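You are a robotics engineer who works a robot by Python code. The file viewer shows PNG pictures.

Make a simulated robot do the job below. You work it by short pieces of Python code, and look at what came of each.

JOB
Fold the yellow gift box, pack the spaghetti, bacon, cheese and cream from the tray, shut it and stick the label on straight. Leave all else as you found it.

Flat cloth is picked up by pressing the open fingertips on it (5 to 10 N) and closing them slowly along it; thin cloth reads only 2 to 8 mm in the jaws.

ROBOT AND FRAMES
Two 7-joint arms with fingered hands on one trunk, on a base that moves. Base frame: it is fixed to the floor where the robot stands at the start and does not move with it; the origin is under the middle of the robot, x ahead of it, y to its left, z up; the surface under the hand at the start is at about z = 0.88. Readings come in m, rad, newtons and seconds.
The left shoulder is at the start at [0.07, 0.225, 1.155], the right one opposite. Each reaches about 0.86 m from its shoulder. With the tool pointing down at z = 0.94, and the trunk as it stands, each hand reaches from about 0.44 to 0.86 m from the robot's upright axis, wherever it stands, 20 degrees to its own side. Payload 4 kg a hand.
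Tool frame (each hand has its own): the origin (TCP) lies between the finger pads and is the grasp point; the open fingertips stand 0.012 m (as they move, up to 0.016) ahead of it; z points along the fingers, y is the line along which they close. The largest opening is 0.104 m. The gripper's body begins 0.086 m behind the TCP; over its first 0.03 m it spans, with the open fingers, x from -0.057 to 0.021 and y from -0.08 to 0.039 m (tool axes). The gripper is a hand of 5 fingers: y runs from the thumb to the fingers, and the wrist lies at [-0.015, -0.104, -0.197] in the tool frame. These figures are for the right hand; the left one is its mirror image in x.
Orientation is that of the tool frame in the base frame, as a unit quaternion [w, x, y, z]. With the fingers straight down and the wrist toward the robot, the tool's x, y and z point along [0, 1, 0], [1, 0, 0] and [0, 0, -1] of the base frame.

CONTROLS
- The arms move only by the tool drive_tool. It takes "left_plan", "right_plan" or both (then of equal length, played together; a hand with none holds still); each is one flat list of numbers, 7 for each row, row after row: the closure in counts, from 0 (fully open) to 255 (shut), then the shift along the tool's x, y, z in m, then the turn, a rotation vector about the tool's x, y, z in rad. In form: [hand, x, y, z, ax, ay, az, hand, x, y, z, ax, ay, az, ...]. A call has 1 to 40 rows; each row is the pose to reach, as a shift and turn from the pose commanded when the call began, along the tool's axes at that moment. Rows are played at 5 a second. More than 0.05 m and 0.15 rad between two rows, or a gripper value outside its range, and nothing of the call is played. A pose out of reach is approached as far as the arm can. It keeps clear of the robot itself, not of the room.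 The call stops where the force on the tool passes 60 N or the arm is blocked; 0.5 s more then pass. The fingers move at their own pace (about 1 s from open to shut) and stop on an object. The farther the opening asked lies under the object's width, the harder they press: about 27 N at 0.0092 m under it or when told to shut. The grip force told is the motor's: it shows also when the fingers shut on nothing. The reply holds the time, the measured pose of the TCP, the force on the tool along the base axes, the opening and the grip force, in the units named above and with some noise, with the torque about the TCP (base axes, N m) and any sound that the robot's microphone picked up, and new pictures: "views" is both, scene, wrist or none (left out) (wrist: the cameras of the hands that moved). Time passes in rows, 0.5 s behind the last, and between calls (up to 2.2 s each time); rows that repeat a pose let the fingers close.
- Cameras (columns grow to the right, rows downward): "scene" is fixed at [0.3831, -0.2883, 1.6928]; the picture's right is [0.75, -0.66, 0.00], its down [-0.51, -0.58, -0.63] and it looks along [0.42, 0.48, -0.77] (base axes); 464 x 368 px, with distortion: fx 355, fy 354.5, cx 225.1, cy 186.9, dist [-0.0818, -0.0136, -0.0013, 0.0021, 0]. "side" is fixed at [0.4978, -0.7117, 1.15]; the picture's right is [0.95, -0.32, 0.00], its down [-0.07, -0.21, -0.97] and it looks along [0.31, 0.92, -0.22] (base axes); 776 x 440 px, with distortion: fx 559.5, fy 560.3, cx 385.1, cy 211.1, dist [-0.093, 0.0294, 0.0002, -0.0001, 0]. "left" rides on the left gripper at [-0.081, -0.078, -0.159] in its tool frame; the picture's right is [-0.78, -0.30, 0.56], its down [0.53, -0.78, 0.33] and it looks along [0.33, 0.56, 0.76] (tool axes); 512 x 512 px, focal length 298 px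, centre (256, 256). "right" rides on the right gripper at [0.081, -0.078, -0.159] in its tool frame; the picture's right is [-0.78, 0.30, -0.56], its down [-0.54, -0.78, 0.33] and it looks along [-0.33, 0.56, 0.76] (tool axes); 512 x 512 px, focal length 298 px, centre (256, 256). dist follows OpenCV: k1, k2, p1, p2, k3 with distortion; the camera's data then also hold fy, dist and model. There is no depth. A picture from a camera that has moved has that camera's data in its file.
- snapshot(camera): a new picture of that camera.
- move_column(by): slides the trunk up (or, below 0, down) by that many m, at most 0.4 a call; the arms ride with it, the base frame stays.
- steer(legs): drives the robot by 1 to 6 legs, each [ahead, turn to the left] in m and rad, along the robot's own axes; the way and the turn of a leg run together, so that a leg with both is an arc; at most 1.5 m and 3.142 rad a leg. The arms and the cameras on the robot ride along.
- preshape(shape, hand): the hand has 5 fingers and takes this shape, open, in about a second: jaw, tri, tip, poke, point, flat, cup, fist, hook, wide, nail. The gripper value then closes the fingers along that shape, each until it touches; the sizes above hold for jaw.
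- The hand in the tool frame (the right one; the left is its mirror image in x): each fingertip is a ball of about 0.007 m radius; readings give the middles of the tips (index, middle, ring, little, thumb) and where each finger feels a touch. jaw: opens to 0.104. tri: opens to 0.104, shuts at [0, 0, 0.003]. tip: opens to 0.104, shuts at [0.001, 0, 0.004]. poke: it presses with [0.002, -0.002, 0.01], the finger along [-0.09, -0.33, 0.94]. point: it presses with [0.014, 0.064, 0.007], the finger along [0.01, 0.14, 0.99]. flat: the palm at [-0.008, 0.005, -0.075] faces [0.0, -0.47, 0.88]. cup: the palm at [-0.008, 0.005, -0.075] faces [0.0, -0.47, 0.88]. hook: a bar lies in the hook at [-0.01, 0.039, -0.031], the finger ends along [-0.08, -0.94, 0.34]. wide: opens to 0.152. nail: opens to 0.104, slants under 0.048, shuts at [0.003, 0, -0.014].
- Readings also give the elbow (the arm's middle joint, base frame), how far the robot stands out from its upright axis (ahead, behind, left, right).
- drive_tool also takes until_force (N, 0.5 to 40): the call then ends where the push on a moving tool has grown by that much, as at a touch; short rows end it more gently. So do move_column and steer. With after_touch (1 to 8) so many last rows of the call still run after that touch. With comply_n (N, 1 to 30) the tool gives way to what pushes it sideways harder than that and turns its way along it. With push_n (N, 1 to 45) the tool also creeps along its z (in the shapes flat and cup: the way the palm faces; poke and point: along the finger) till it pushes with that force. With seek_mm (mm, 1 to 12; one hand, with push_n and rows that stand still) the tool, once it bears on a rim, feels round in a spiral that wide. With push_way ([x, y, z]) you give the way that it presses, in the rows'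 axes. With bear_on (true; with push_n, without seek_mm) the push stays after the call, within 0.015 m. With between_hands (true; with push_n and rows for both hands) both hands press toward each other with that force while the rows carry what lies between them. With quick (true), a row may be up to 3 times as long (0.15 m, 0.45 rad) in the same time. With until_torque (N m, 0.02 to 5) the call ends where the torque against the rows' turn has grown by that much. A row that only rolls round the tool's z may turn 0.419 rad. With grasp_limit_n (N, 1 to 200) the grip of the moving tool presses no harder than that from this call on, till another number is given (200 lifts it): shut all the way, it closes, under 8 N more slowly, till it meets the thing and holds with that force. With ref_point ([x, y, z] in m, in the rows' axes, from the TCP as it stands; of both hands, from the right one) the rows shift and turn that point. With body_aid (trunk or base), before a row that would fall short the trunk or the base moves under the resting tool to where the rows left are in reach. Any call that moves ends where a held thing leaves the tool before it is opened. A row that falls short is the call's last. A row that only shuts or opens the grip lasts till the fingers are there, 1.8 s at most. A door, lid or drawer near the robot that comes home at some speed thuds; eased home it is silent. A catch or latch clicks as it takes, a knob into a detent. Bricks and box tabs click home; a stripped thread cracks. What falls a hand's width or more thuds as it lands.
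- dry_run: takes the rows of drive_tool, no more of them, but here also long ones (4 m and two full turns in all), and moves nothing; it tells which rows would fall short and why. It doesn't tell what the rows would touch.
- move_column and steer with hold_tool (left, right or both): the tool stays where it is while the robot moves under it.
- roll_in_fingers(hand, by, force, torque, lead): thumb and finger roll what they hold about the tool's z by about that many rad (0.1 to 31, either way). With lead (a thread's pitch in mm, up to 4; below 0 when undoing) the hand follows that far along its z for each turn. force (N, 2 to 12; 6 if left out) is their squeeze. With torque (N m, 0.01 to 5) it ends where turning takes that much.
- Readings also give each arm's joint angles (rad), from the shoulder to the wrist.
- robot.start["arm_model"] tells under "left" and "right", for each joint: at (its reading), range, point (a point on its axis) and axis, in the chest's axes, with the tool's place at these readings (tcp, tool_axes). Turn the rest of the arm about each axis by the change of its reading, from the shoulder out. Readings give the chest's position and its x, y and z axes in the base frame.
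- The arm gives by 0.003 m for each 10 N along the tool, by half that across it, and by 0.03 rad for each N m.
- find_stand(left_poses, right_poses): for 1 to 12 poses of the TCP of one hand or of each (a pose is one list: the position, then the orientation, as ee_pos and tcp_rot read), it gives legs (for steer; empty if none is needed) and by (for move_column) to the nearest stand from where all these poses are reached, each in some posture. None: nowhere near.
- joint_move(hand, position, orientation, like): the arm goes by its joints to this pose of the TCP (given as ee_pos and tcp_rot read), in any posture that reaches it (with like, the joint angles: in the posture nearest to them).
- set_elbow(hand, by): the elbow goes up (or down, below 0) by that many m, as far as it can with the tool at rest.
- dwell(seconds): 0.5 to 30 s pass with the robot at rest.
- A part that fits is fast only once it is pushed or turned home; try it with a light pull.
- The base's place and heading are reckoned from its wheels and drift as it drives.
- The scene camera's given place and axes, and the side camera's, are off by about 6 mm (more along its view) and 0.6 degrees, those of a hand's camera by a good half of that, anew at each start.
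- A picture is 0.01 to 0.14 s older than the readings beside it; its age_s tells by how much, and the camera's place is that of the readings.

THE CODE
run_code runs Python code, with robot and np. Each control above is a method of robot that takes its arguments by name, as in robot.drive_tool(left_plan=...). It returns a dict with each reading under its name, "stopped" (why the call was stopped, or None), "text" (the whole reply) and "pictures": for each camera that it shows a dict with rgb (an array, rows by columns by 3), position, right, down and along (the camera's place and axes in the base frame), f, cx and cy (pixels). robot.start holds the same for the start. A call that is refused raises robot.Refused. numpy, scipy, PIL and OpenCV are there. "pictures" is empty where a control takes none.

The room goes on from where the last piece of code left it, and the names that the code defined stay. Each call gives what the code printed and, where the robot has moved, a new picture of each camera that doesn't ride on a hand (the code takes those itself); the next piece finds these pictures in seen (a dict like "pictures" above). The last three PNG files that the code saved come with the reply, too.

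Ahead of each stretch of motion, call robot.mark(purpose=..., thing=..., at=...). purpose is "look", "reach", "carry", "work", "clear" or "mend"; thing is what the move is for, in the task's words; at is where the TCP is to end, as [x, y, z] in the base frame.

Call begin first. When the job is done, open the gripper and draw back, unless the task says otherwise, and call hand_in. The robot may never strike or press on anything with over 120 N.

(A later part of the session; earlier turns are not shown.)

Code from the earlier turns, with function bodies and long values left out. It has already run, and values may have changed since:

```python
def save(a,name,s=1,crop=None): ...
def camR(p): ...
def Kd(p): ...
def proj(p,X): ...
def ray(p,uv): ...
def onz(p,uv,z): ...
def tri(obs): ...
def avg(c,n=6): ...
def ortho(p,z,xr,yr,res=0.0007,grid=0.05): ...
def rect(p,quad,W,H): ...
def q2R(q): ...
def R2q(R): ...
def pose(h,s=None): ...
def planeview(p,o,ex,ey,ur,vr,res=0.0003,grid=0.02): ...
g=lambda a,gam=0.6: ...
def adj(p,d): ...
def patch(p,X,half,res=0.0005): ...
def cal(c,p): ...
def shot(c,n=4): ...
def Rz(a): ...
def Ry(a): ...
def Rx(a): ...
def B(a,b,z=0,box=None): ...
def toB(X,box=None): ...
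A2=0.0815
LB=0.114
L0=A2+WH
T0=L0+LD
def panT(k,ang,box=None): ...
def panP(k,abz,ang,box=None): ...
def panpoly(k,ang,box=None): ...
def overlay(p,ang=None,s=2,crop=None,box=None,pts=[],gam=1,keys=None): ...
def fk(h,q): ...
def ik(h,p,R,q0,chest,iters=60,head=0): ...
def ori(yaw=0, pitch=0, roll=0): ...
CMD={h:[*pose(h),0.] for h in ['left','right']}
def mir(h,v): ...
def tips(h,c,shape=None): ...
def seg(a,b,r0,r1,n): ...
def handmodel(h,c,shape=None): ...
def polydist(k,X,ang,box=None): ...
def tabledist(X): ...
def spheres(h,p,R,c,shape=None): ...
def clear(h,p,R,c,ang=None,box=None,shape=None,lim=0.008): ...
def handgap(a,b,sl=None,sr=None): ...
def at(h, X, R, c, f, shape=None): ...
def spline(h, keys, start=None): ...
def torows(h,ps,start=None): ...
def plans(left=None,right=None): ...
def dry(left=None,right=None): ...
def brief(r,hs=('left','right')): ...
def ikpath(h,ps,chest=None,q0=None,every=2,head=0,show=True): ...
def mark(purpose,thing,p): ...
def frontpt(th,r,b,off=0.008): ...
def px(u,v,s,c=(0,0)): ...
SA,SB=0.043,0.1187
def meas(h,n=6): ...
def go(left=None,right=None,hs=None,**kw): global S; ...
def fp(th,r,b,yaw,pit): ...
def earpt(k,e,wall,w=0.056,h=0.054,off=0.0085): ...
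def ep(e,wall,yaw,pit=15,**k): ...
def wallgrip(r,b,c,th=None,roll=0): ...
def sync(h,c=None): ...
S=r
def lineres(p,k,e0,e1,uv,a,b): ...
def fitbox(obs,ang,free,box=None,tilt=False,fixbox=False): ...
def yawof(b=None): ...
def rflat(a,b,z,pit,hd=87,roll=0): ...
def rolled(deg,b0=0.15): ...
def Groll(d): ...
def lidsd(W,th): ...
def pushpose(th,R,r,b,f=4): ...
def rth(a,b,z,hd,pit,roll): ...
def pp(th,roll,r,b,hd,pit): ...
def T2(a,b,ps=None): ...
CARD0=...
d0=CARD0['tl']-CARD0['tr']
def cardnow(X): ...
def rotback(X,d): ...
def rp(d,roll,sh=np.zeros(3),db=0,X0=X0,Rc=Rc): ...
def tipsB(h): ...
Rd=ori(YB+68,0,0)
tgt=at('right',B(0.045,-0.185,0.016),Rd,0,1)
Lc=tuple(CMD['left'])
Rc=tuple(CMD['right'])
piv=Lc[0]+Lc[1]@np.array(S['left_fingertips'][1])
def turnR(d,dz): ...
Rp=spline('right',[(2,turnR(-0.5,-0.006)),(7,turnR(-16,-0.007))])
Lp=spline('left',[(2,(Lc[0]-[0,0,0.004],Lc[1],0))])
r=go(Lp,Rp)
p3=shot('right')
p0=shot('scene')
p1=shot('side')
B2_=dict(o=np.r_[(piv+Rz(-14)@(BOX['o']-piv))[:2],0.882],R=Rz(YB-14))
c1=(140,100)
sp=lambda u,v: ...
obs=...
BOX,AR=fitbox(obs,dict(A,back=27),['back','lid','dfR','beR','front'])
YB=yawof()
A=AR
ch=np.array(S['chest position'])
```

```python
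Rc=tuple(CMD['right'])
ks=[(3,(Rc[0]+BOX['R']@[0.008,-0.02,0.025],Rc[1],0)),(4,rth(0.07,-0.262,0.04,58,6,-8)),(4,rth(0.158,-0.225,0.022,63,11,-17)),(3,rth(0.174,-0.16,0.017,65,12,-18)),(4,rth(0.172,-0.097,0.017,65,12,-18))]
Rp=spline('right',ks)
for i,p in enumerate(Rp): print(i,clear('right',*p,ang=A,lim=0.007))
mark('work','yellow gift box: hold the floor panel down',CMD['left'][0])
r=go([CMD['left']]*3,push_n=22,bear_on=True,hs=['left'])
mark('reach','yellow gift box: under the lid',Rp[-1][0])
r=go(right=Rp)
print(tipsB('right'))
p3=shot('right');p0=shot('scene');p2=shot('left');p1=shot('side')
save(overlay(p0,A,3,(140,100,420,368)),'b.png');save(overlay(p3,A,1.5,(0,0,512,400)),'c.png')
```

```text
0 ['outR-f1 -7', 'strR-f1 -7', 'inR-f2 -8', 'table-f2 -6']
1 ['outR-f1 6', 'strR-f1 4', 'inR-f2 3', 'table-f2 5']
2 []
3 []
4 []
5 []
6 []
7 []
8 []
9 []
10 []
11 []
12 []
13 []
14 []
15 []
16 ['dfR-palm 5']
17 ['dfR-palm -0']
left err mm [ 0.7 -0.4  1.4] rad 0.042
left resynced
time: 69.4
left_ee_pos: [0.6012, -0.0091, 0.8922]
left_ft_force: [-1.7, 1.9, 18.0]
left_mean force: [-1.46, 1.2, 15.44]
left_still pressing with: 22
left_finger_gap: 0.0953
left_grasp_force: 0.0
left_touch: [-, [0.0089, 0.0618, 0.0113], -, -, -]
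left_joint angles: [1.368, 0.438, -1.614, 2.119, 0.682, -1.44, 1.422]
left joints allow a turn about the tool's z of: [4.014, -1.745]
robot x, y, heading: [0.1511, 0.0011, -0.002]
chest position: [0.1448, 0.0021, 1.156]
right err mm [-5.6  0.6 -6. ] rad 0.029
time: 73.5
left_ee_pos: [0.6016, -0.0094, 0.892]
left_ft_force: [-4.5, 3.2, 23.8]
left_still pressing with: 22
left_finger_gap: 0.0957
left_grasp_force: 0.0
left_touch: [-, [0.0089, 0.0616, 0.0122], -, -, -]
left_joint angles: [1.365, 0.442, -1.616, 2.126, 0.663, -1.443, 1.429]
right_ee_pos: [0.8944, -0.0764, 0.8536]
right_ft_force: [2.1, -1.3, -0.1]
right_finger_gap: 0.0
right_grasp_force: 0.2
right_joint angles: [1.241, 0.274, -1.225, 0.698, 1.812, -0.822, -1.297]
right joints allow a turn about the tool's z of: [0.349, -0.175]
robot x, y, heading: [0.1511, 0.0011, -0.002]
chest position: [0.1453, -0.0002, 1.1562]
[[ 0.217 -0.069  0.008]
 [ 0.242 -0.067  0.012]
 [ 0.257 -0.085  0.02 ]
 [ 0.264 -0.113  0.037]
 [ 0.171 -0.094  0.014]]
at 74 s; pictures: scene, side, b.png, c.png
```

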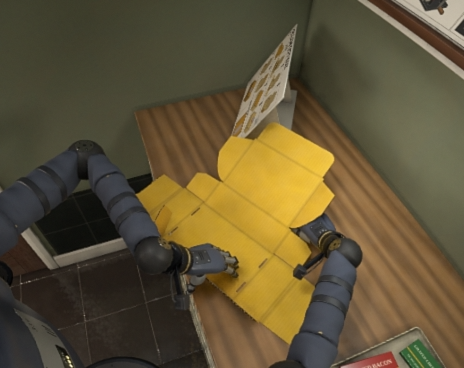

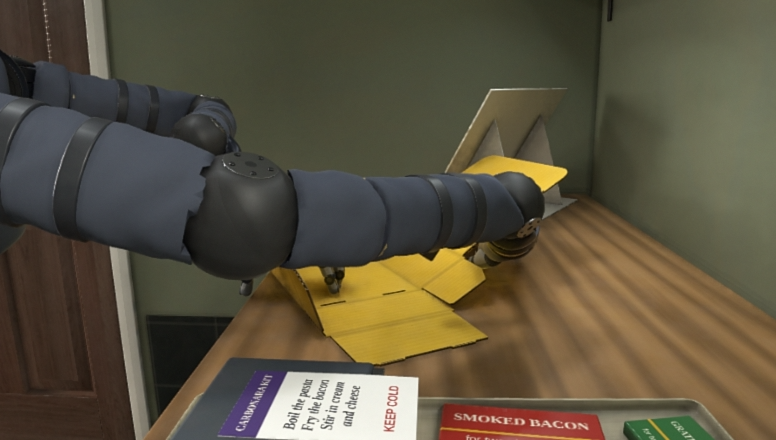

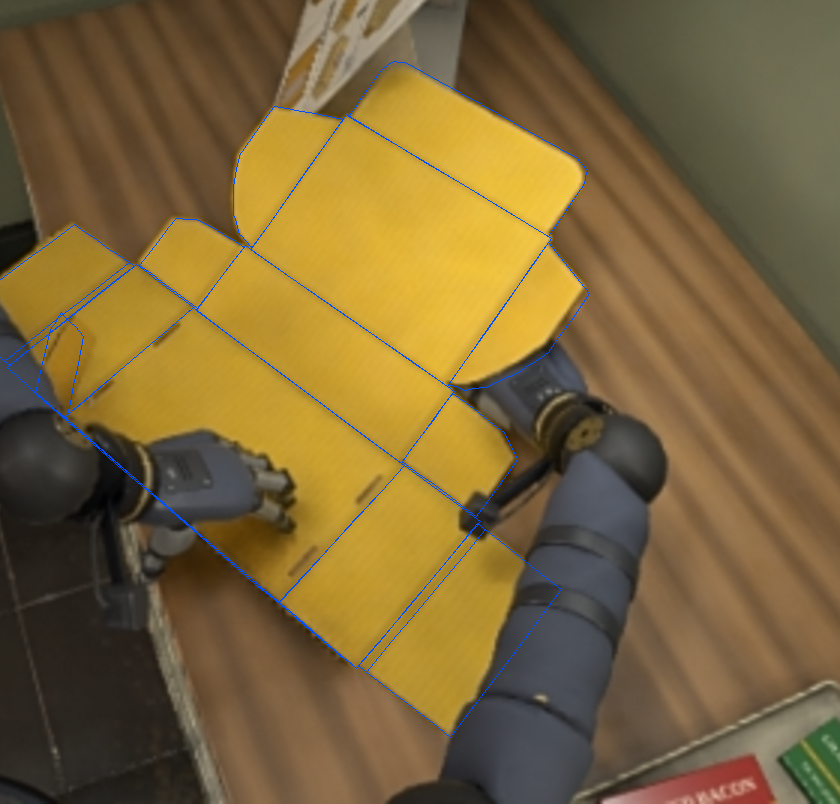

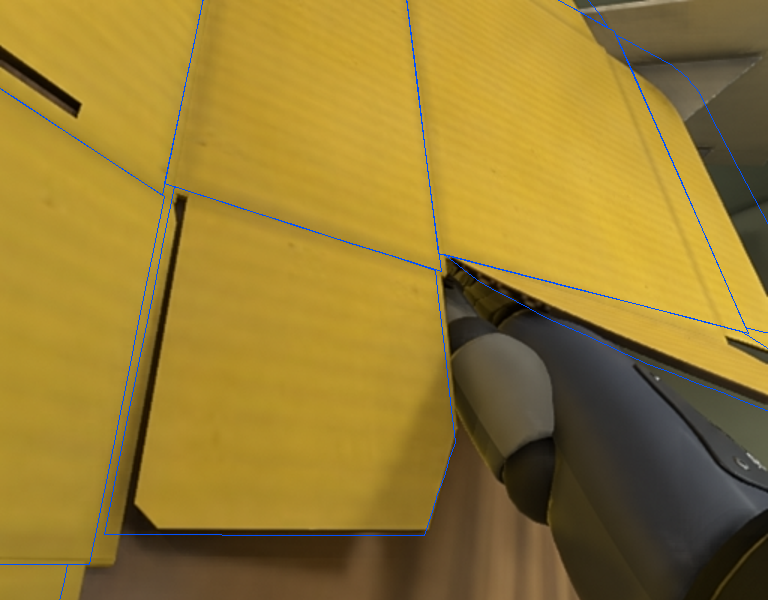

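```python
sync('right')
def pp2(th,r,b,hd,pit,roll,off=0.0082):
    t=np.radians(th); return rth(A2+r*np.cos(t)+off*np.sin(t),b,r*np.sin(t)-off*np.cos(t),hd,pit,roll)
spec=[(3,(30,0.088,-0.094,66,13,-14)),(3,(45,0.08,-0.094,69,13,-13)),(3,(62,0.072,-0.094,73,12,-15)),(2,(76,0.069,-0.094,76,11,-17)),(3,(92,0.068,-0.094,78,10,-19))]
spec2=[(3,(110,0.068,-0.094,80,9,-20)),(4,(133,0.068,-0.094,82,8,-20))]
for n,s in spec+spec2:
    p=pp2(*s); q,e,an,pts=ik('right',p[0],p[1],S['right_joint angles'],ch)
    print(s[0],clear('right',*p,ang=dict(A,back=s[0],lid=1),lim=0.006),'elbow %.2f e%.0f'%(q[3],e*1000),handgap(CMD['left'],p),clear('left',*CMD['left'],ang=dict(A,back=s[0],lid=3),lim=0.02)[1:])
Rp=spline('right',[(n,pp2(*s)) for n,s in spec])
mark('work','yellow gift box: fold the back wall up',Rp[-1][0])
r=go(right=Rp+[Rp[-1]]*2)
print(tipsB('right'))
p3=shot('right');p0=shot('scene');p2=shot('left');p1=shot('side')
A9=dict(A,back=92,lid=0)
save(overlay(p0,A9,3,(140,20,420,368)),'b.png');save(overlay(p3,A9,1.5,(0,0,512,400)),'c.png')
```

```text
30 ['back-thumb 5', 'lid-thumb -6', 'dfR-palm -13'] elbow 0.71 e0 (np.float64(0.136), 'f0', 'cam') ['front-thumb -4', 'table-thumb -5']
45 ['back-thumb -0', 'lid-thumb -5', 'beR-thumb 3', 'dfR-thumb -5'] elbow 0.79 e0 (np.float64(0.143), 'f0', 'cam') ['front-thumb -4', 'table-thumb -5']
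62 ['back-thumb -3', 'lid-thumb -3', 'beR-thumb -0', 'dfR-thumb -3'] elbow 0.92 e0 (np.float64(0.132), 'f1', 'thumb') ['front-thumb -4', 'table-thumb -5']
76 ['back-thumb -1', 'lid-thumb -0', 'beR-thumb 1', 'dfR-thumb -0'] elbow 1.02 e0 (np.float64(0.117), 'f1', 'thumb') ['front-thumb -4', 'table-thumb -5']
92 ['back-thumb 0', 'lid-thumb 2', 'beR-thumb 4', 'dfR-thumb 3'] elbow 1.14 e0 (np.float64(0.099), 'f1', 'thumb') ['front-thumb -4', 'table-thumb -5']
110 ['back-thumb 0', 'lid-thumb 4', 'dfR-thumb 6'] elbow 1.25 e0 (np.float64(0.078), 'f1', 'thumb') ['front-thumb -4', 'table-thumb -5']
133 ['back-thumb 0', 'lid-thumb 4'] elbow 1.35 e0 (np.float64(0.052), 'f1', 'thumb') ['front-thumb -4', 'lid-palm 17', 'tuck-wrist -3', 'table-thumb -5']
right err mm [ 1.  -1.  -0.7] rad 0.006
time: 77.7
left_ee_pos: [0.6013, -0.0093, 0.8919]
left_ft_force: [-6.1, 3.7, 21.3]
left_mean force: [-5.71, 3.68, 21.04]
left_still pressing with: 22
left_finger_gap: 0.0959
left_grasp_force: 0.1
left_touch: [-, [0.009, 0.0618, 0.0106], -, -, -]
left_joint angles: [1.367, 0.44, -1.614, 2.124, 0.672, -1.443, 1.428]
right_ee_pos: [0.8289, -0.0755, 0.9127]
right_ft_force: [2.0, 0.7, -0.8]
right_mean force: [2.62, 0.27, -0.87]
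right_finger_gap: 0.0
right_grasp_force: 0.1
right_touch: [-, -, -, -, [0.0484, 0.056, -0.0528]]
right_joint angles: [1.267, 0.494, -1.234, 1.136, 1.813, -0.929, -1.206]
right joints allow a turn about the tool's z of: [0.524, -1.047]
robot x, y, heading: [0.1511, 0.0011, -0.002]
chest position: [0.1455, 0.0002, 1.1564]
[[ 0.133 -0.059  0.065]
 [ 0.157 -0.052  0.07 ]
 [ 0.175 -0.067  0.079]
 [ 0.187 -0.092  0.096]
 [ 0.092 -0.092  0.071]]
at 78 s; pictures: scene, side, b.png, c.png
```

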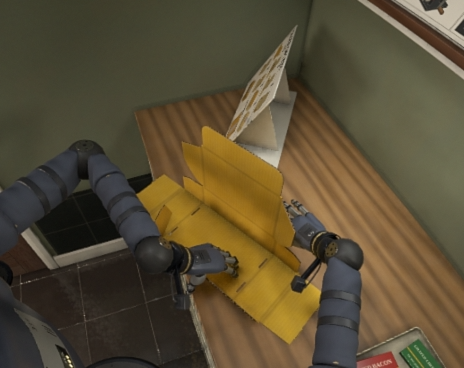

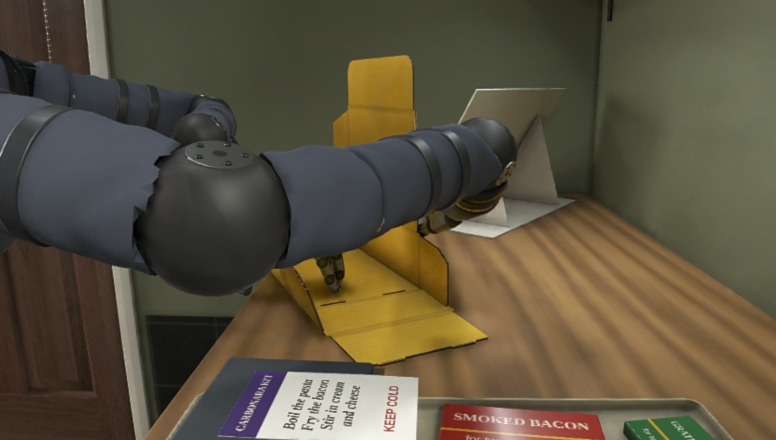

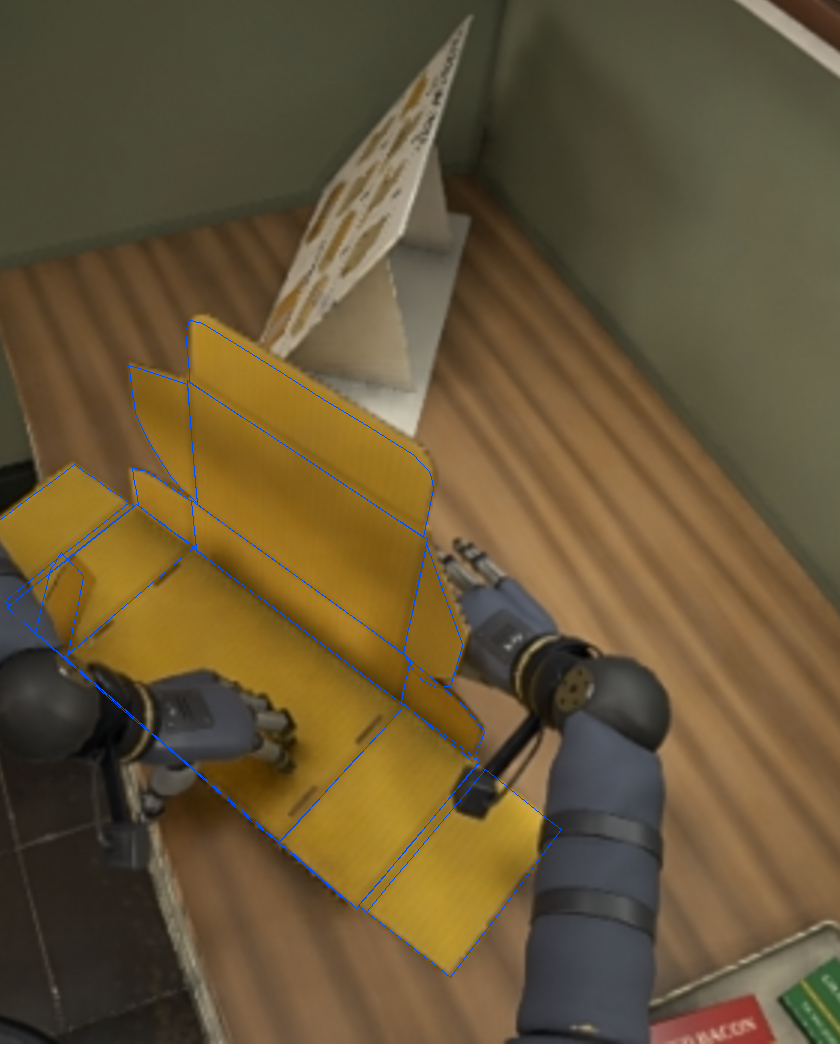

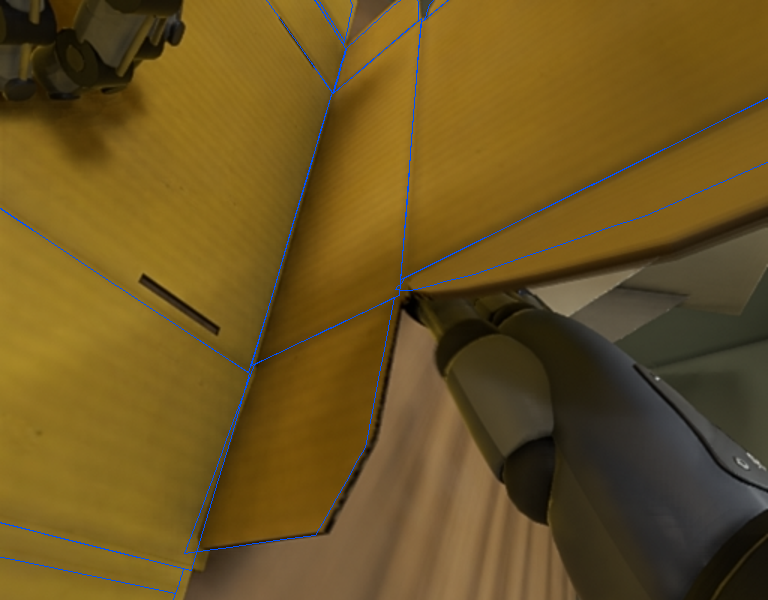

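```python
Rp=spline('right',[(3,pp2(112,0.067,-0.094,80,9,-20)),(4,pp2(136,0.066,-0.094,82,8,-20))])
mark('work','yellow gift box: bend the back wall past upright',Rp[-1][0])
r=go(right=Rp+[Rp[-1]]*3)
print(tipsB('right'))
for i in range(4):
    r=robot.dwell(seconds=3); print(r['time'],r['right_mean force'],r['left_mean force'],r['right_torque'])
S=r
p3=shot('right');p1=shot('side')
A9=dict(A,back=134,lid=0,dfR=20)
save(overlay(p1,A9,2,(150,50,550,380)),'b.png');save(overlay(p3,A9,1.5,(0,0,512,400)),'c.png')
```

```text
right err mm [ 0.5 -1.4  0.5] rad 0.010
time: 80.6
left_ee_pos: [0.6012, -0.009, 0.8922]
left_ft_force: [-4.1, 2.4, 20.3]
left_mean force: [-4.54, 2.48, 20.77]
left_still pressing with: 22
left_finger_gap: 0.0959
left_grasp_force: 0.2
left_touch: [-, [0.009, 0.0638, 0.011], -, -, -]
left_joint angles: [1.365, 0.44, -1.614, 2.124, 0.668, -1.442, 1.426]
right_ee_pos: [0.7845, -0.0793, 0.8999]
right_ft_force: [2.2, 0.4, 2.3]
right_mean force: [2.0, 1.46, 2.45]
right_finger_gap: 0.0
right_grasp_force: 0.0
right_touch: [-, -, -, -, [0.0469, 0.059, -0.0391]]
right_joint angles: [1.22, 0.599, -1.251, 1.354, 1.754, -0.897, -1.143]
right joints allow a turn about the tool's z of: [2.967, -2.094]
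robot x, y, heading: [0.1511, 0.0011, -0.002]
chest position: [0.1454, 0.0002, 1.1564]
[[ 0.083 -0.056  0.051]
 [ 0.106 -0.049  0.054]
 [ 0.125 -0.062  0.064]
 [ 0.139 -0.086  0.082]
 [ 0.045 -0.092  0.056]]
83.6 [1.78, 0.48, 1.72] [-2.79, 1.81, 22.03] [0.06, 0.12, -0.03]
86.6 [1.37, 0.61, 1.24] [-2.22, 1.74, 22.31] [0.04, 0.06, -0.05]
89.6 [1.42, 0.02, 1.28] [-1.62, 1.64, 22.16] [0.08, 0.11, -0.07]
92.6 [1.17, -0.29, 1.08] [-2.02, 1.63, 22.06] [0.12, 0.12, -0.09]
at 93 s; pictures: scene, side, b.png, c.png
```

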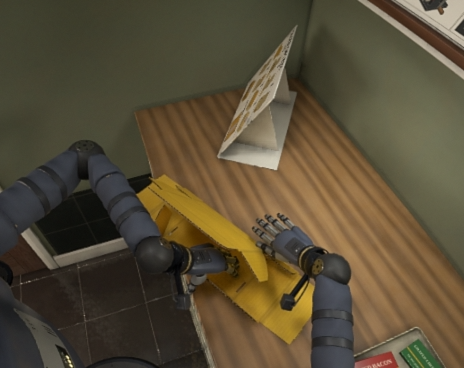

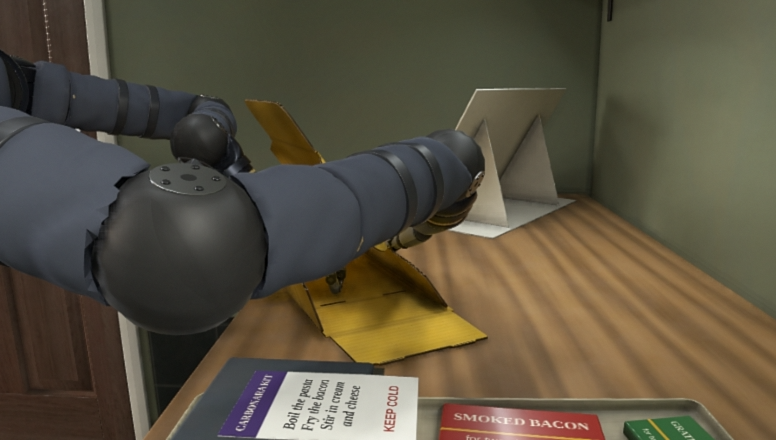

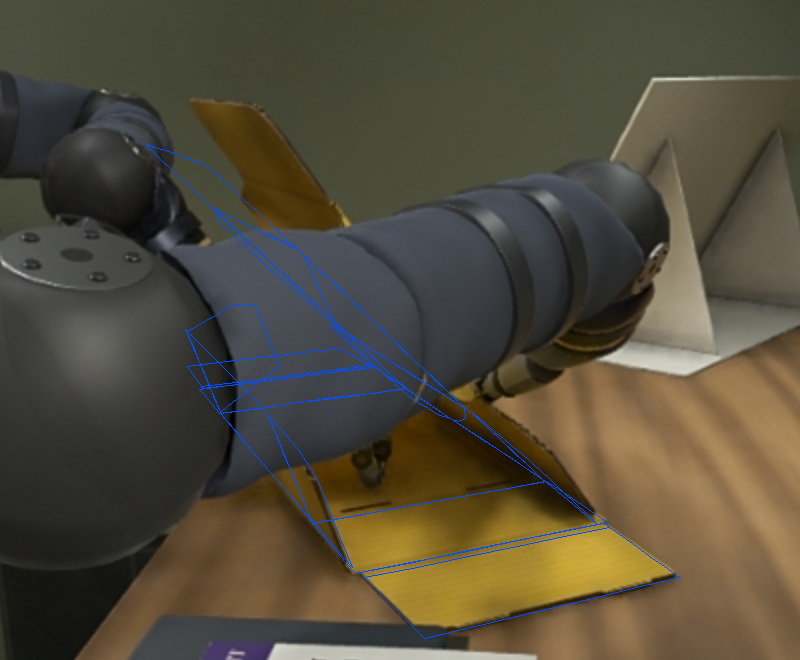

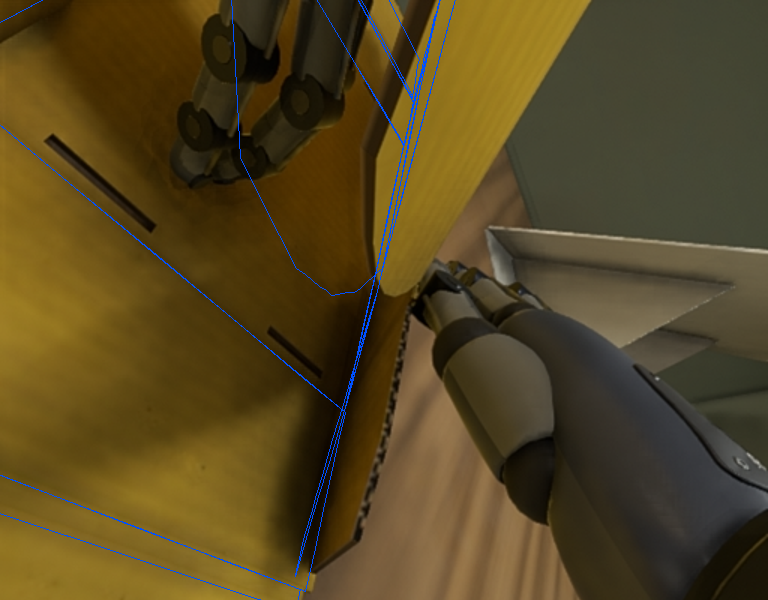

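```python
p0=shot('scene');p2=shot('left')
s2=lambda u,v:px(u,v,2,(150,50))
obs=[(p3,'base',(-SA,-SB),px(101,184,1.5)),(p3,'base',(SA,-SB),px(295,352,1.5)),(p3,'beR',(A2+0.06,-0.199,0),px(359,540,1.5)),(p3,'beR',(A2+0.005,-0.199,0),px(313,572,1.5)),
(p1,'inR',(0.076,-0.286),s2(673,576)),(p1,'base',(-SA,-SB),s2(366,506)),(p1,'beR',(A2+0.06,-0.199,0),s2(553,445)),(p1,'tuck',((T0+0.072,-0.09),(T0+0.072,0.09)),s2(210,99)),(p1,'tuck',((T0+0.072,-0.09),(T0+0.072,0.09)),s2(245,103)),(p1,'tuck',((T0,-0.111),(T0+0.05,-0.111)),s2(310,180))]
Bx,Ax=fitbox(obs,dict(A9,back=125),['back','lid','beR'])
save(overlay(p2,Ax,1.5,box=Bx),'b.png');save(overlay(p0,Ax,3,(120,140,360,360),box=Bx),'c.png')
```

```text
o [0.6758, 0.061, 0.882] zyx [6.24, 0.0, 0.0] {'back': 125.4, 'lid': -0.1, 'beR': -0.6} res [0.4, -3.0, 0.0, -0.9, 0.3, -0.7, 0.0, 1.9, 2.0, -0.3, 1.1, 0.3, 1.3, 3.5, 2.1, 2.1, -3.3]
at 95 s; pictures: b.png, c.png
```

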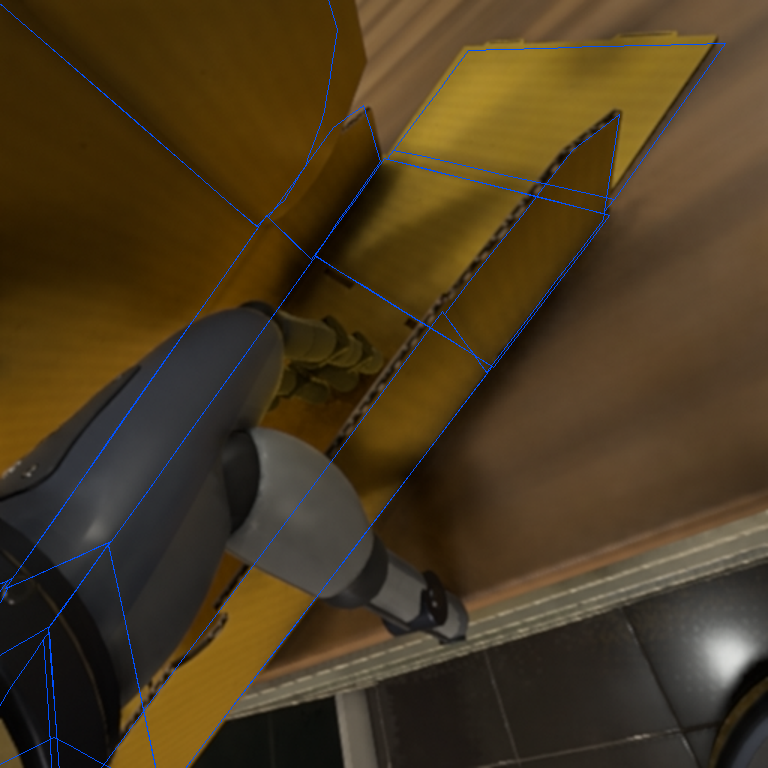

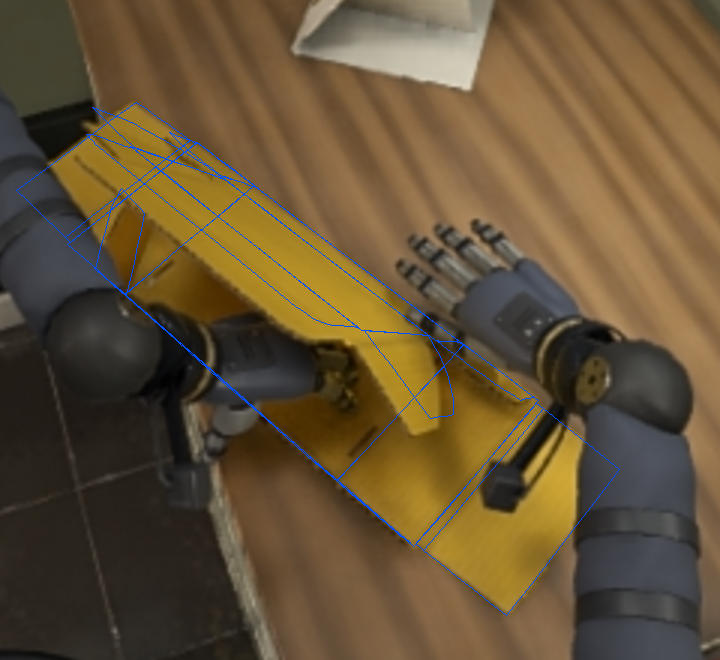

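```python
BOX=Bx; YB=yawof()
Rp=spline('right',[(3,pp2(142,0.066,-0.094,82,8,-20))])
mark('work','yellow gift box: bend the back wall past upright',Rp[-1][0])
r=go(right=Rp+[Rp[-1]]*3,hs=['right']); t_rel=r['time']
Rp=spline('right',[(3,pp2(115,0.067,-0.094,80,9,-20)),(3,pp2(85,0.069,-0.10,77,10,-18)),(3,rth(0.115,-0.18,0.075,72,8,-12)),(3,rth(0.10,-0.26,0.10,60,5,-5))])
print([[c for c in clear('right',*p,ang=dict(A,back=85,dfR=12,lid=0),lim=0.004)] for p in Rp[6:]])
mark('clear','yellow gift box: let the back wall spring back',Rp[-1][0])
r=go(right=Rp,hs=['right'])
p0=shot('scene');p1=shot('side');p2=shot('left');p3=shot('right')
A=dict(A,back=85,dfR=12,lid=0,front=76)
save(overlay(p0,A,3,(130,10,380,350)),'a.png');save(overlay(p3,A,1.5),'b.png')
```

```text
right err mm [ 0.7 -0.2  0.4] rad 0.010
time: 96.8
right_ee_pos: [0.7797, -0.0775, 0.8952]
right_ft_force: [1.5, -0.9, 1.6]
right_mean force: [2.01, -0.82, 1.96]
right_finger_gap: 0.0
right_grasp_force: 0.1
right_touch: [-, -, -, -, [0.0401, 0.0542, -0.0433]]
right_joint angles: [1.208, 0.607, -1.253, 1.375, 1.745, -0.885, -1.133]
right joints allow a turn about the tool's z of: [3.142, -2.269]
robot x, y, heading: [0.1511, 0.0011, -0.002]
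chest position: [0.1455, -0.0002, 1.1564]
[[], [], [], [], [], []]
right err mm [-0.4 -1.4 -1.1] rad 0.007
time: 100.5
right_ee_pos: [0.8279, -0.2531, 0.9347]
right_ft_force: [0.7, 0.1, -0.3]
right_finger_gap: 0.0
right_grasp_force: 0.1
right_joint angles: [1.34, 0.703, -1.223, 1.0, 1.881, -1.141, -1.042]
right joints allow a turn about the tool's z of: [3.316, -0.524]
robot x, y, heading: [0.1511, 0.0011, -0.002]
chest position: [0.1457, 0.0017, 1.1566]
at 101 s; pictures: scene, side, a.png, b.png
```

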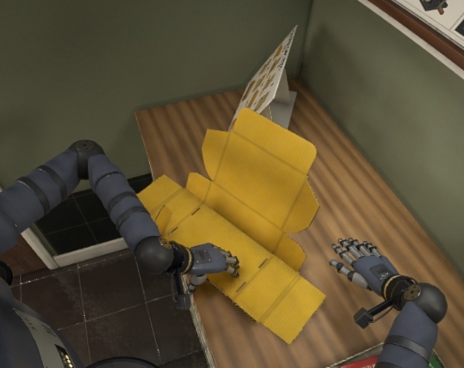

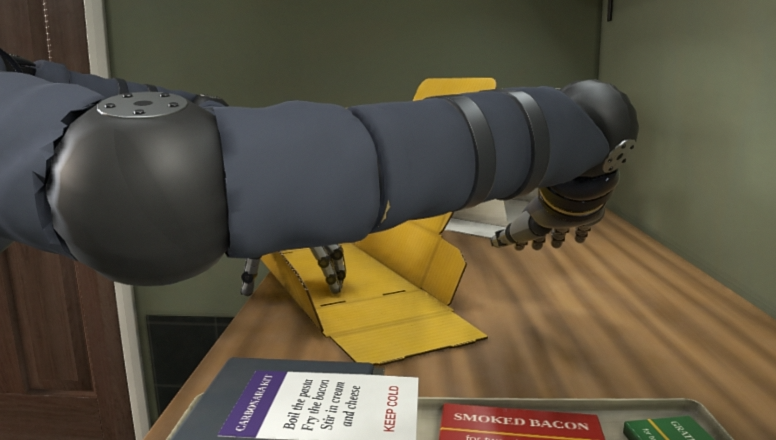

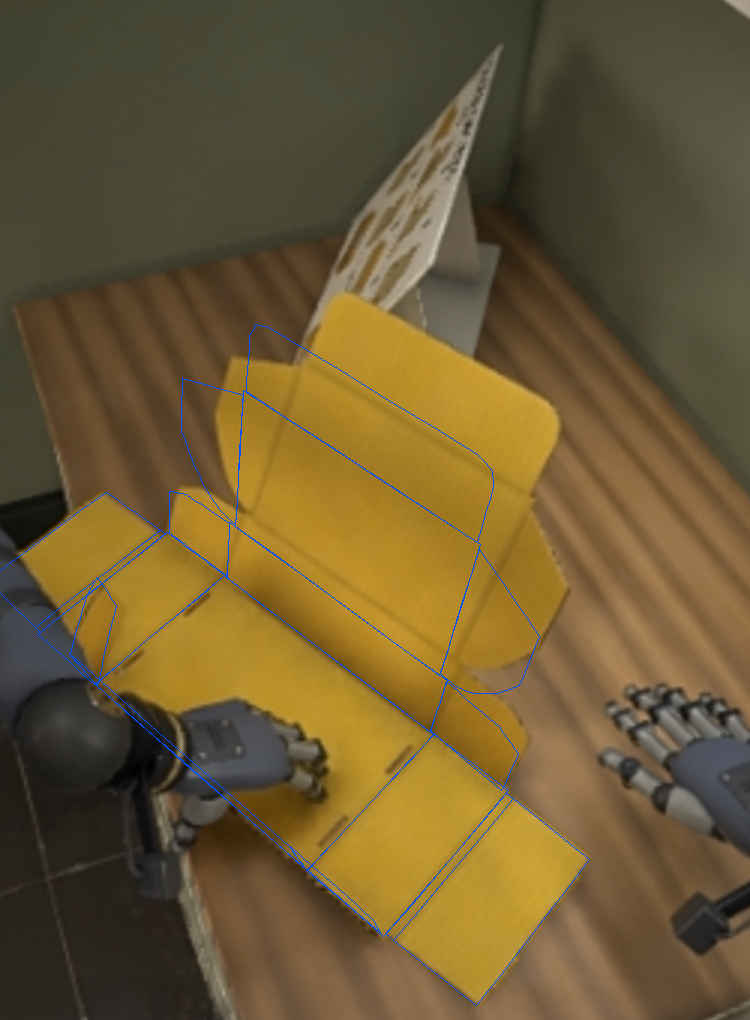

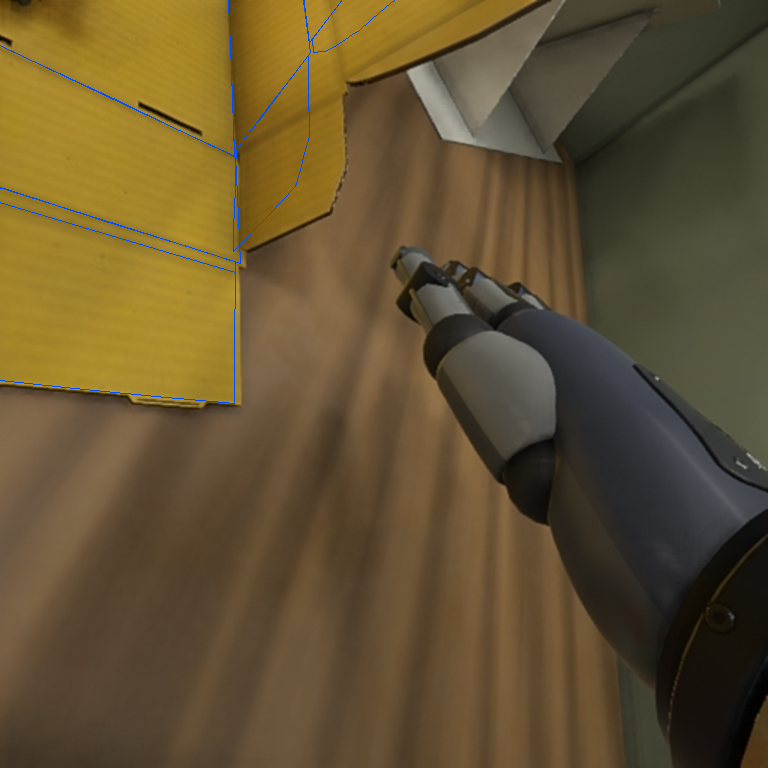

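```python
c1=(130,10); sp=lambda u,v:px(u,v,3,c1)
obs=[(p0,'base',(-SA,-SB),sp(333,831)),(p0,'base',(SA,-SB),sp(399,759)),(p0,'base',(SA,SB),sp(197,604)),(p0,'inR',(0.076,-0.286),sp(589,859)),(p0,'inR',(-0.076,-0.286),sp(478,1004)),(p0,'inL',(0.076,0.286),sp(104,492)),
(p0,'dfR',(L0+0.128,-0.183),sp(570,591)),(p0,'dfL',(L0+0.128,0.183),sp(232,356)),(p0,'lid',(T0,-LB),sp(534,497)),(p0,'lid',(T0,LB),sp(301,364)),(p0,'beR',(A2+0.06,-0.199),sp(529,741)),(p0,'lid',(L0,-LB),sp(459,665)),
(p3,'base',(SA,-SB),px(170,118,1.5)),(p3,'lid',(L0,-LB),px(346,83,1.5)),(p3,'beR',(A2+0.06,-0.199),px(332,211,1.5)),(p3,'inR',(0.076,-0.286),px(240,404,1.5))]
BOX,A=fitbox(obs,dict(A,back=70),['back','lid','dfR','beR']); YB=yawof()
tl=onz(p0,sp(501,45),1.1455);tr=onz(p0,sp(431,270),1.145);print(tl,tr,np.linalg.norm(tl-tr))
fl=onz(p0,sp(501,246),0.883); print(fl, onz(p3,px(441,139,1.5),0.882), onz(p3,px(407,70,1.5),0.883))
d1=tl-tr; dy=np.degrees(np.arctan2(d1[1],d1[0])-np.arctan2(d0[1],d0[0]));print(dy)
CARD1=dict(tl=tl,tr=tr)
for k,v in CARD0.items(): print(k,np.round(v,3),np.round(cardnow(v),3),np.round(toB(cardnow(v)),3))
```

```text
o [0.6755, 0.0603, 0.882] zyx [6.78, 0.0, 0.0] {'back': 63.6, 'lid': 3.8, 'dfR': 27.0, 'beR': 3.0} res [0.7, -0.0, 0.7, 0.1, 0.7, 0.0, 0.8, -0.7, 0.9, 0.1, 0.0, 0.4, 0.0, 0.1, 0.7, 0.1, -0.2, 2.0, 0.6, -0.4, 1.6, -1.4, -0.2, -2.1, 0.2, -0.9, -1.3, 0.4, -0.4, -0.3, -0.1, -0.4]
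[1.31390435 0.40079322 1.1455    ] [0.95784561 0.17091342 1.145     ] 0.42381929345415675
[1.34210051 0.36877347 0.883     ] [0.98796882 0.13932716 0.882     ] [0.94490096 0.21361426 0.883     ]
-36.25499475386788
tl [1.346 0.44  1.146] [1.311 0.399 1.146] [0.671 0.261 0.264]
tr [1.197 0.051 1.145] [0.961 0.173 1.145] [0.297 0.078 0.263]
br [1.06  0.103 0.885] [0.881 0.297 0.885] [0.232 0.21  0.003]
bl [1.21  0.494 0.885] [1.234 0.523 0.885] [0.609 0.393 0.003]
fr [1.235 0.036 0.884] [0.983 0.138 0.884] [0.315 0.041 0.002]
at 101 s; pictures: none, as the robot has not moved
```

```python
ANG=dict(A,front=71,feL=58,lid=3,beR=2)
def bep(e,wall,yaw,pit,c=120,h_='left',k='beL',**kw):
    X,a=earpt(k,e,wall,**kw); return at(h_,X,ori(YB+yaw,pit),c,0),a
def settle(h,p,a,k,sign=1):
    # slide the pose along the panel's outer normal until the hand just touches it
    R,t=panT(k,a); n=-R[:,2]
    for i in range(12):
        W,r,nm=spheres(h,*p); Q=(W-t)@R
        d=polydist(k,W,a); sd=np.where(Q[:,2]>0,-d,d)-r; near=d<0.016
        m=sd[near].min() if near.any() else 0.005
        if abs(m)<0.0004: break
        p=(p[0]-n*m*0.8,p[1],p[2])
    return p
WB0=63
ks=[]
for n,e,wall,yaw,pit,kw in [(0,0,WB0,-20,22,dict(h=0.058)),(3,25,WB0+9,-22,20,{}),(2,55,WB0+9,-25,18,{}),(2,82,WB0+3,-28,15,{}),(2,108,WB0-3,-30,12,{}),(4,135,WB0-7,-32,10,{})]:
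    p,a=bep(e,wall,yaw,pit,**dict(dict(h=0.056),**kw)); p=settle('left',p,a,'beL'); ks.append((n,p,a))
Rpin=at('right',B(0.0,-0.025,0.014),ori(YB+72,-8),0,1)
print(clear('right',*Rpin,lim=0.015))
for n,p,a in ks:
    q,e,an,pts=ik('left',p[0],p[1],S['left_joint angles'],ch)
    print(np.round(toB(p[0]+p[1]@tips('left',120)[0]),3),clear('left',*p,ang=a,lim=0.012),handgap(p,Rpin),np.round(q,2),'%.0f'%(e*1000))
```

```text
['base-f1 6', 'table-f1 8']
[0.2   0.177 0.005] ['beL-thumb -0', 'table-thumb -26'] (np.float64(0.183), 'cam', 'f1') [ 1.31  0.99 -1.62  1.6   0.55 -0.47  1.02] 0
[0.089 0.178 0.057] ['beL-f0 0'] (np.float64(0.212), 'f0', 'f1') [ 1.37  1.26 -1.59  2.07  0.6  -0.67  1.02] 0
[0.061 0.163 0.065] ['beL-f0 -0'] (np.float64(0.19), 'f0', 'f1') [ 1.4   1.28 -1.59  2.15  0.69 -0.71  0.95] 0
[0.055 0.138 0.073] ['beL-f0 -0'] (np.float64(0.168), 'f0', 'f1') [ 1.44  1.22 -1.57  2.15  0.82 -0.78  0.86] 0
[0.061 0.112 0.076] ['beL-f0 0'] (np.float64(0.148), 'f0', 'f1') [ 1.47  1.12 -1.55  2.09  0.92 -0.85  0.8 ] 0
[0.075 0.087 0.072] ['beL-f0 0'] (np.float64(0.133), 'f0', 'f1') [ 1.48  1.02 -1.55  2.    0.98 -0.87  0.75] 0
at 101 s; pictures: none, as the robot has not moved
```

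```python
def settle(h,p,a,k,parts=('f0','f1','f2','f3'),gap=0.0):
    R,t=panT(k,a); n=-R[:,2]
    for i in range(14):
        W,r,nm=spheres(h,*p); u=np.isin(nm,parts); W=W[u];r=r[u]; Q=(W-t)@R
        d=polydist(k,W,a); sd=np.where(Q[:,2]>0,-d,d)-r; near=d<0.016
        m=(sd[near].min() if near.any() else 0.005)-gap
        if abs(m)<0.0004: break
        p=(p[0]-n*m*0.8,p[1],p[2])
    return p
p,a=bep(2,WB0,-20,22,h=0.054); E0p=settle('left',p,a,'beL',gap=0.004)
print(np.round(toB(E0p[0]+E0p[1]@tips('left',120)[0]),3),clear('left',*E0p,lim=0.012))
Lc=tuple(CMD['left']); bb=BOX['R'][:,1]
Lp=spline('left',[(6,(Lc[0]+[0,0.004,0.118],ori(-16,2),40)),(7,(E0p[0]+bb*0.02+BOX['R']@[-0.05,0,0.085],ori(YB-20,16),110)),(4,(E0p[0]+bb*0.045+[0,0,0.008],E0p[1],120)),(4,E0p)])
Rc=tuple(CMD['right'])
Rp=[Rc]*4+spline('right',[(9,at('right',B(0.0,-0.10,0.095),ori(YB+70,-5),0,1)),(8,Rpin)])
for i in range(len(Lp)): print(i,clear('left',*Lp[i],lim=0.008),clear('right',*Rp[i],lim=0.008),handgap(Lp[i],Rp[i])[0])
```

```text
[0.128 0.178 0.037] ['beL-f0 3', 'outL-thumb 4', 'strL-thumb 4', 'inL-thumb 4', 'table-thumb 6']
0 ['front-thumb 4'] [] 0.21
1 [] [] 0.207
2 [] [] 0.205
3 [] [] 0.205
4 [] [] 0.194
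5 [] [] 0.176
6 [] [] 0.163
7 [] [] 0.169
8 [] [] 0.183
9 [] [] 0.214
10 [] [] 0.25
11 [] [] 0.28
12 [] [] 0.295
13 [] [] 0.287
14 [] [] 0.274
15 [] [] 0.261
16 [] [] 0.252
17 [] [] 0.24
18 ['inL-thumb 6', 'table-thumb 8'] [] 0.225
19 ['beL-f0 7', 'strL-thumb 6', 'inL-thumb 4', 'table-thumb 6'] [] 0.211
20 ['beL-f0 3', 'outL-thumb 4', 'strL-thumb 4', 'inL-thumb 4', 'table-thumb 6'] ['base-f1 6'] 0.203
at 101 s; pictures: none, as the robot has not moved
```

```python
E0p=(E0p[0]+[0.001,0,0.010],E0p[1],120)
Lp1=spline('left',[(6,(Lc[0]+[0,0.004,0.122],ori(-16,2),40))])
mark('clear','yellow gift box: change hands',Lp1[-1][0])
r=go(Lp1,hs=['left']); sync('left')
Lp=spline('left',[(7,(E0p[0]+bb*0.02+BOX['R']@[-0.05,0,0.078],ori(YB-20,16),110)),(4,(E0p[0]+bb*0.045+[0,0,0.008],E0p[1],120)),(4,E0p)])
Rp=spline('right',[(8,at('right',B(0.0,-0.10,0.095),ori(YB+70,-5),0,1)),(7,Rpin)])
mark('reach','yellow gift box: left back ear, floor panel',E0p[0])
r=go(Lp,Rp)
mark('work','yellow gift box: hold the floor panel down',Rpin[0]-[0,0,0.012])
r=go(right=[CMD['right']]*4,push_n=13,bear_on=True,push_way=[float(v) for v in CMD['right'][1].T@[0,0,-1]])
print(tipsB('left'),tipsB('right'))
p0=shot('scene');p1=shot('side');p2=shot('left');p3=shot('right')
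save(overlay(p2,ANG,1.5),'a.png');save(overlay(p3,ANG,1.5),'b.png')
```

```text
left err mm [ 5.1 -1.3 -8.1] rad 0.049
time: 102.5
left_ee_pos: [0.6066, -0.0067, 1.0007]
left_ft_force: [0.1, 0.4, -0.1]
left_finger_gap: 0.0894
left_grasp_force: 0.1
left_joint angles: [1.564, 0.426, -1.408, 2.101, 1.026, -1.583, 1.354]
left joints allow a turn about the tool's z of: [4.014, -2.269]
robot x, y, heading: [0.1511, 0.0011, -0.002]
chest position: [0.1496, 0.0007, 1.1544]
STEP TOO BIG left [0.05569489 0.0517077 ]
Traceback (most recent call last):
  File "code46", line 9, in <module>
    r=go(Lp,Rp)
  File "code16", line 5, in go
    r=robot.drive_tool(**plans(left,right),**kw); S=r
Refused: row 3 steps farther than a row can; nothing moved
at 102 s; pictures: scene, side
```

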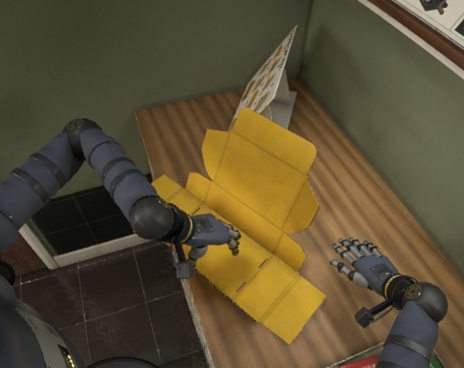

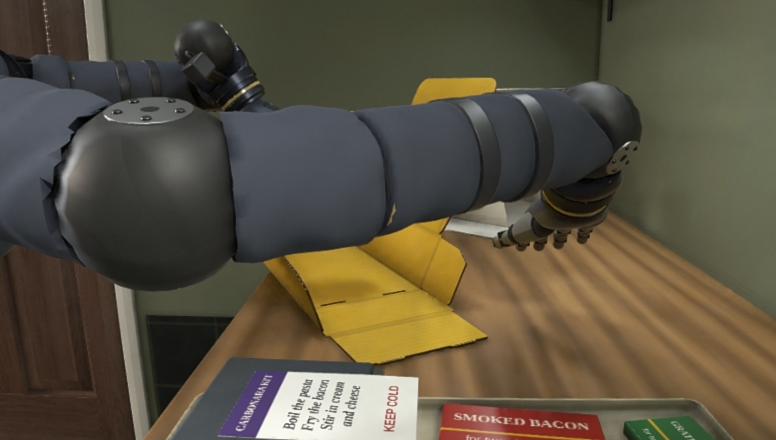

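```python
sync('right')
Lp=spline('left',[(9,(E0p[0]+bb*0.02+BOX['R']@[-0.05,0,0.078],ori(YB-20,16),110)),(4,(E0p[0]+bb*0.045+[0,0,0.008],E0p[1],120)),(4,E0p)])
Rp=spline('right',[(10,at('right',B(0.0,-0.10,0.095),ori(YB+70,-5),0,1)),(7,Rpin)])
mark('reach','yellow gift box: left back ear, floor panel',E0p[0])
r=go(Lp,Rp)
mark('work','yellow gift box: hold the floor panel down',Rpin[0]-[0,0,0.012])
r=go(right=[CMD['right']]*4,push_n=13,bear_on=True,push_way=[float(v) for v in CMD['right'][1].T@[0,0,-1]])
print(tipsB('left'),tipsB('right'))
p0=shot('scene');p1=shot('side');p2=shot('left');p3=shot('right')
save(overlay(p2,ANG,1.5),'a.png');save(overlay(p3,ANG,1.5),'b.png')
```

```text
left err mm [-1.3  1.2  1.8] rad 0.005
right err mm [-2.1  0.1  3.2] rad 0.004
time: 107.0
left_ee_pos: [0.7506, 0.267, 0.9208]
left_ft_force: [0.2, -0.7, 0.5]
left_finger_gap: 0.0556
left_grasp_force: 0.0
left_joint angles: [1.21, 1.171, -1.424, 1.95, 0.56, -0.663, 0.995]
right_ee_pos: [0.6459, -0.0649, 0.8962]
right_ft_force: [-0.3, 0.1, 1.0]
right_finger_gap: 0.0
right_grasp_force: 0.1
right_joint angles: [1.358, 0.654, -1.443, 1.765, 1.553, -1.112, -0.307]
left joints allow a turn about the tool's z of: [0.349, -2.443]
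right joints allow a turn about the tool's z of: [3.142, -2.618]
robot x, y, heading: [0.1511, 0.0011, -0.002]
chest position: [0.1481, -0.0002, 1.1556]
right err mm [ -1.9  -0.7 -16.9] rad 0.020
right resynced
time: 108.3
left_ee_pos: [0.7503, 0.2665, 0.9209]
left_ft_force: [1.2, 0.1, -0.4]
left_mean force: [0.05, -0.14, 0.03]
left_finger_gap: 0.0556
left_grasp_force: 0.0
left_joint angles: [1.208, 1.171, -1.424, 1.95, 0.56, -0.663, 0.995]
right_ee_pos: [0.6461, -0.0657, 0.8761]
right_ft_force: [-1.5, -1.9, 5.5]
right_mean force: [-0.26, -0.73, 2.13]
right_still pressing with: 13
right_finger_gap: 0.0
right_grasp_force: 0.1
right_touch: [-, [-0.011, 0.1106, -0.0184], -, -, -]
right_joint angles: [1.318, 0.658, -1.45, 1.759, 1.525, -1.07, -0.326]
right joints allow a turn about the tool's z of: [3.142, -2.618]
robot x, y, heading: [0.1511, 0.0011, -0.002]
chest position: [0.1477, -0.0005, 1.1556]
[[0.128 0.179 0.048]
 [0.135 0.195 0.048]
 [0.139 0.209 0.053]
 [0.141 0.225 0.064]
 [0.069 0.207 0.023]] [[-0.024 -0.024  0.008]
 [ 0.001 -0.02   0.005]
 [ 0.018 -0.038  0.006]
 [ 0.033 -0.063  0.023]
 [-0.064 -0.051  0.034]]
at 108 s; pictures: scene, side, a.png, b.png
```

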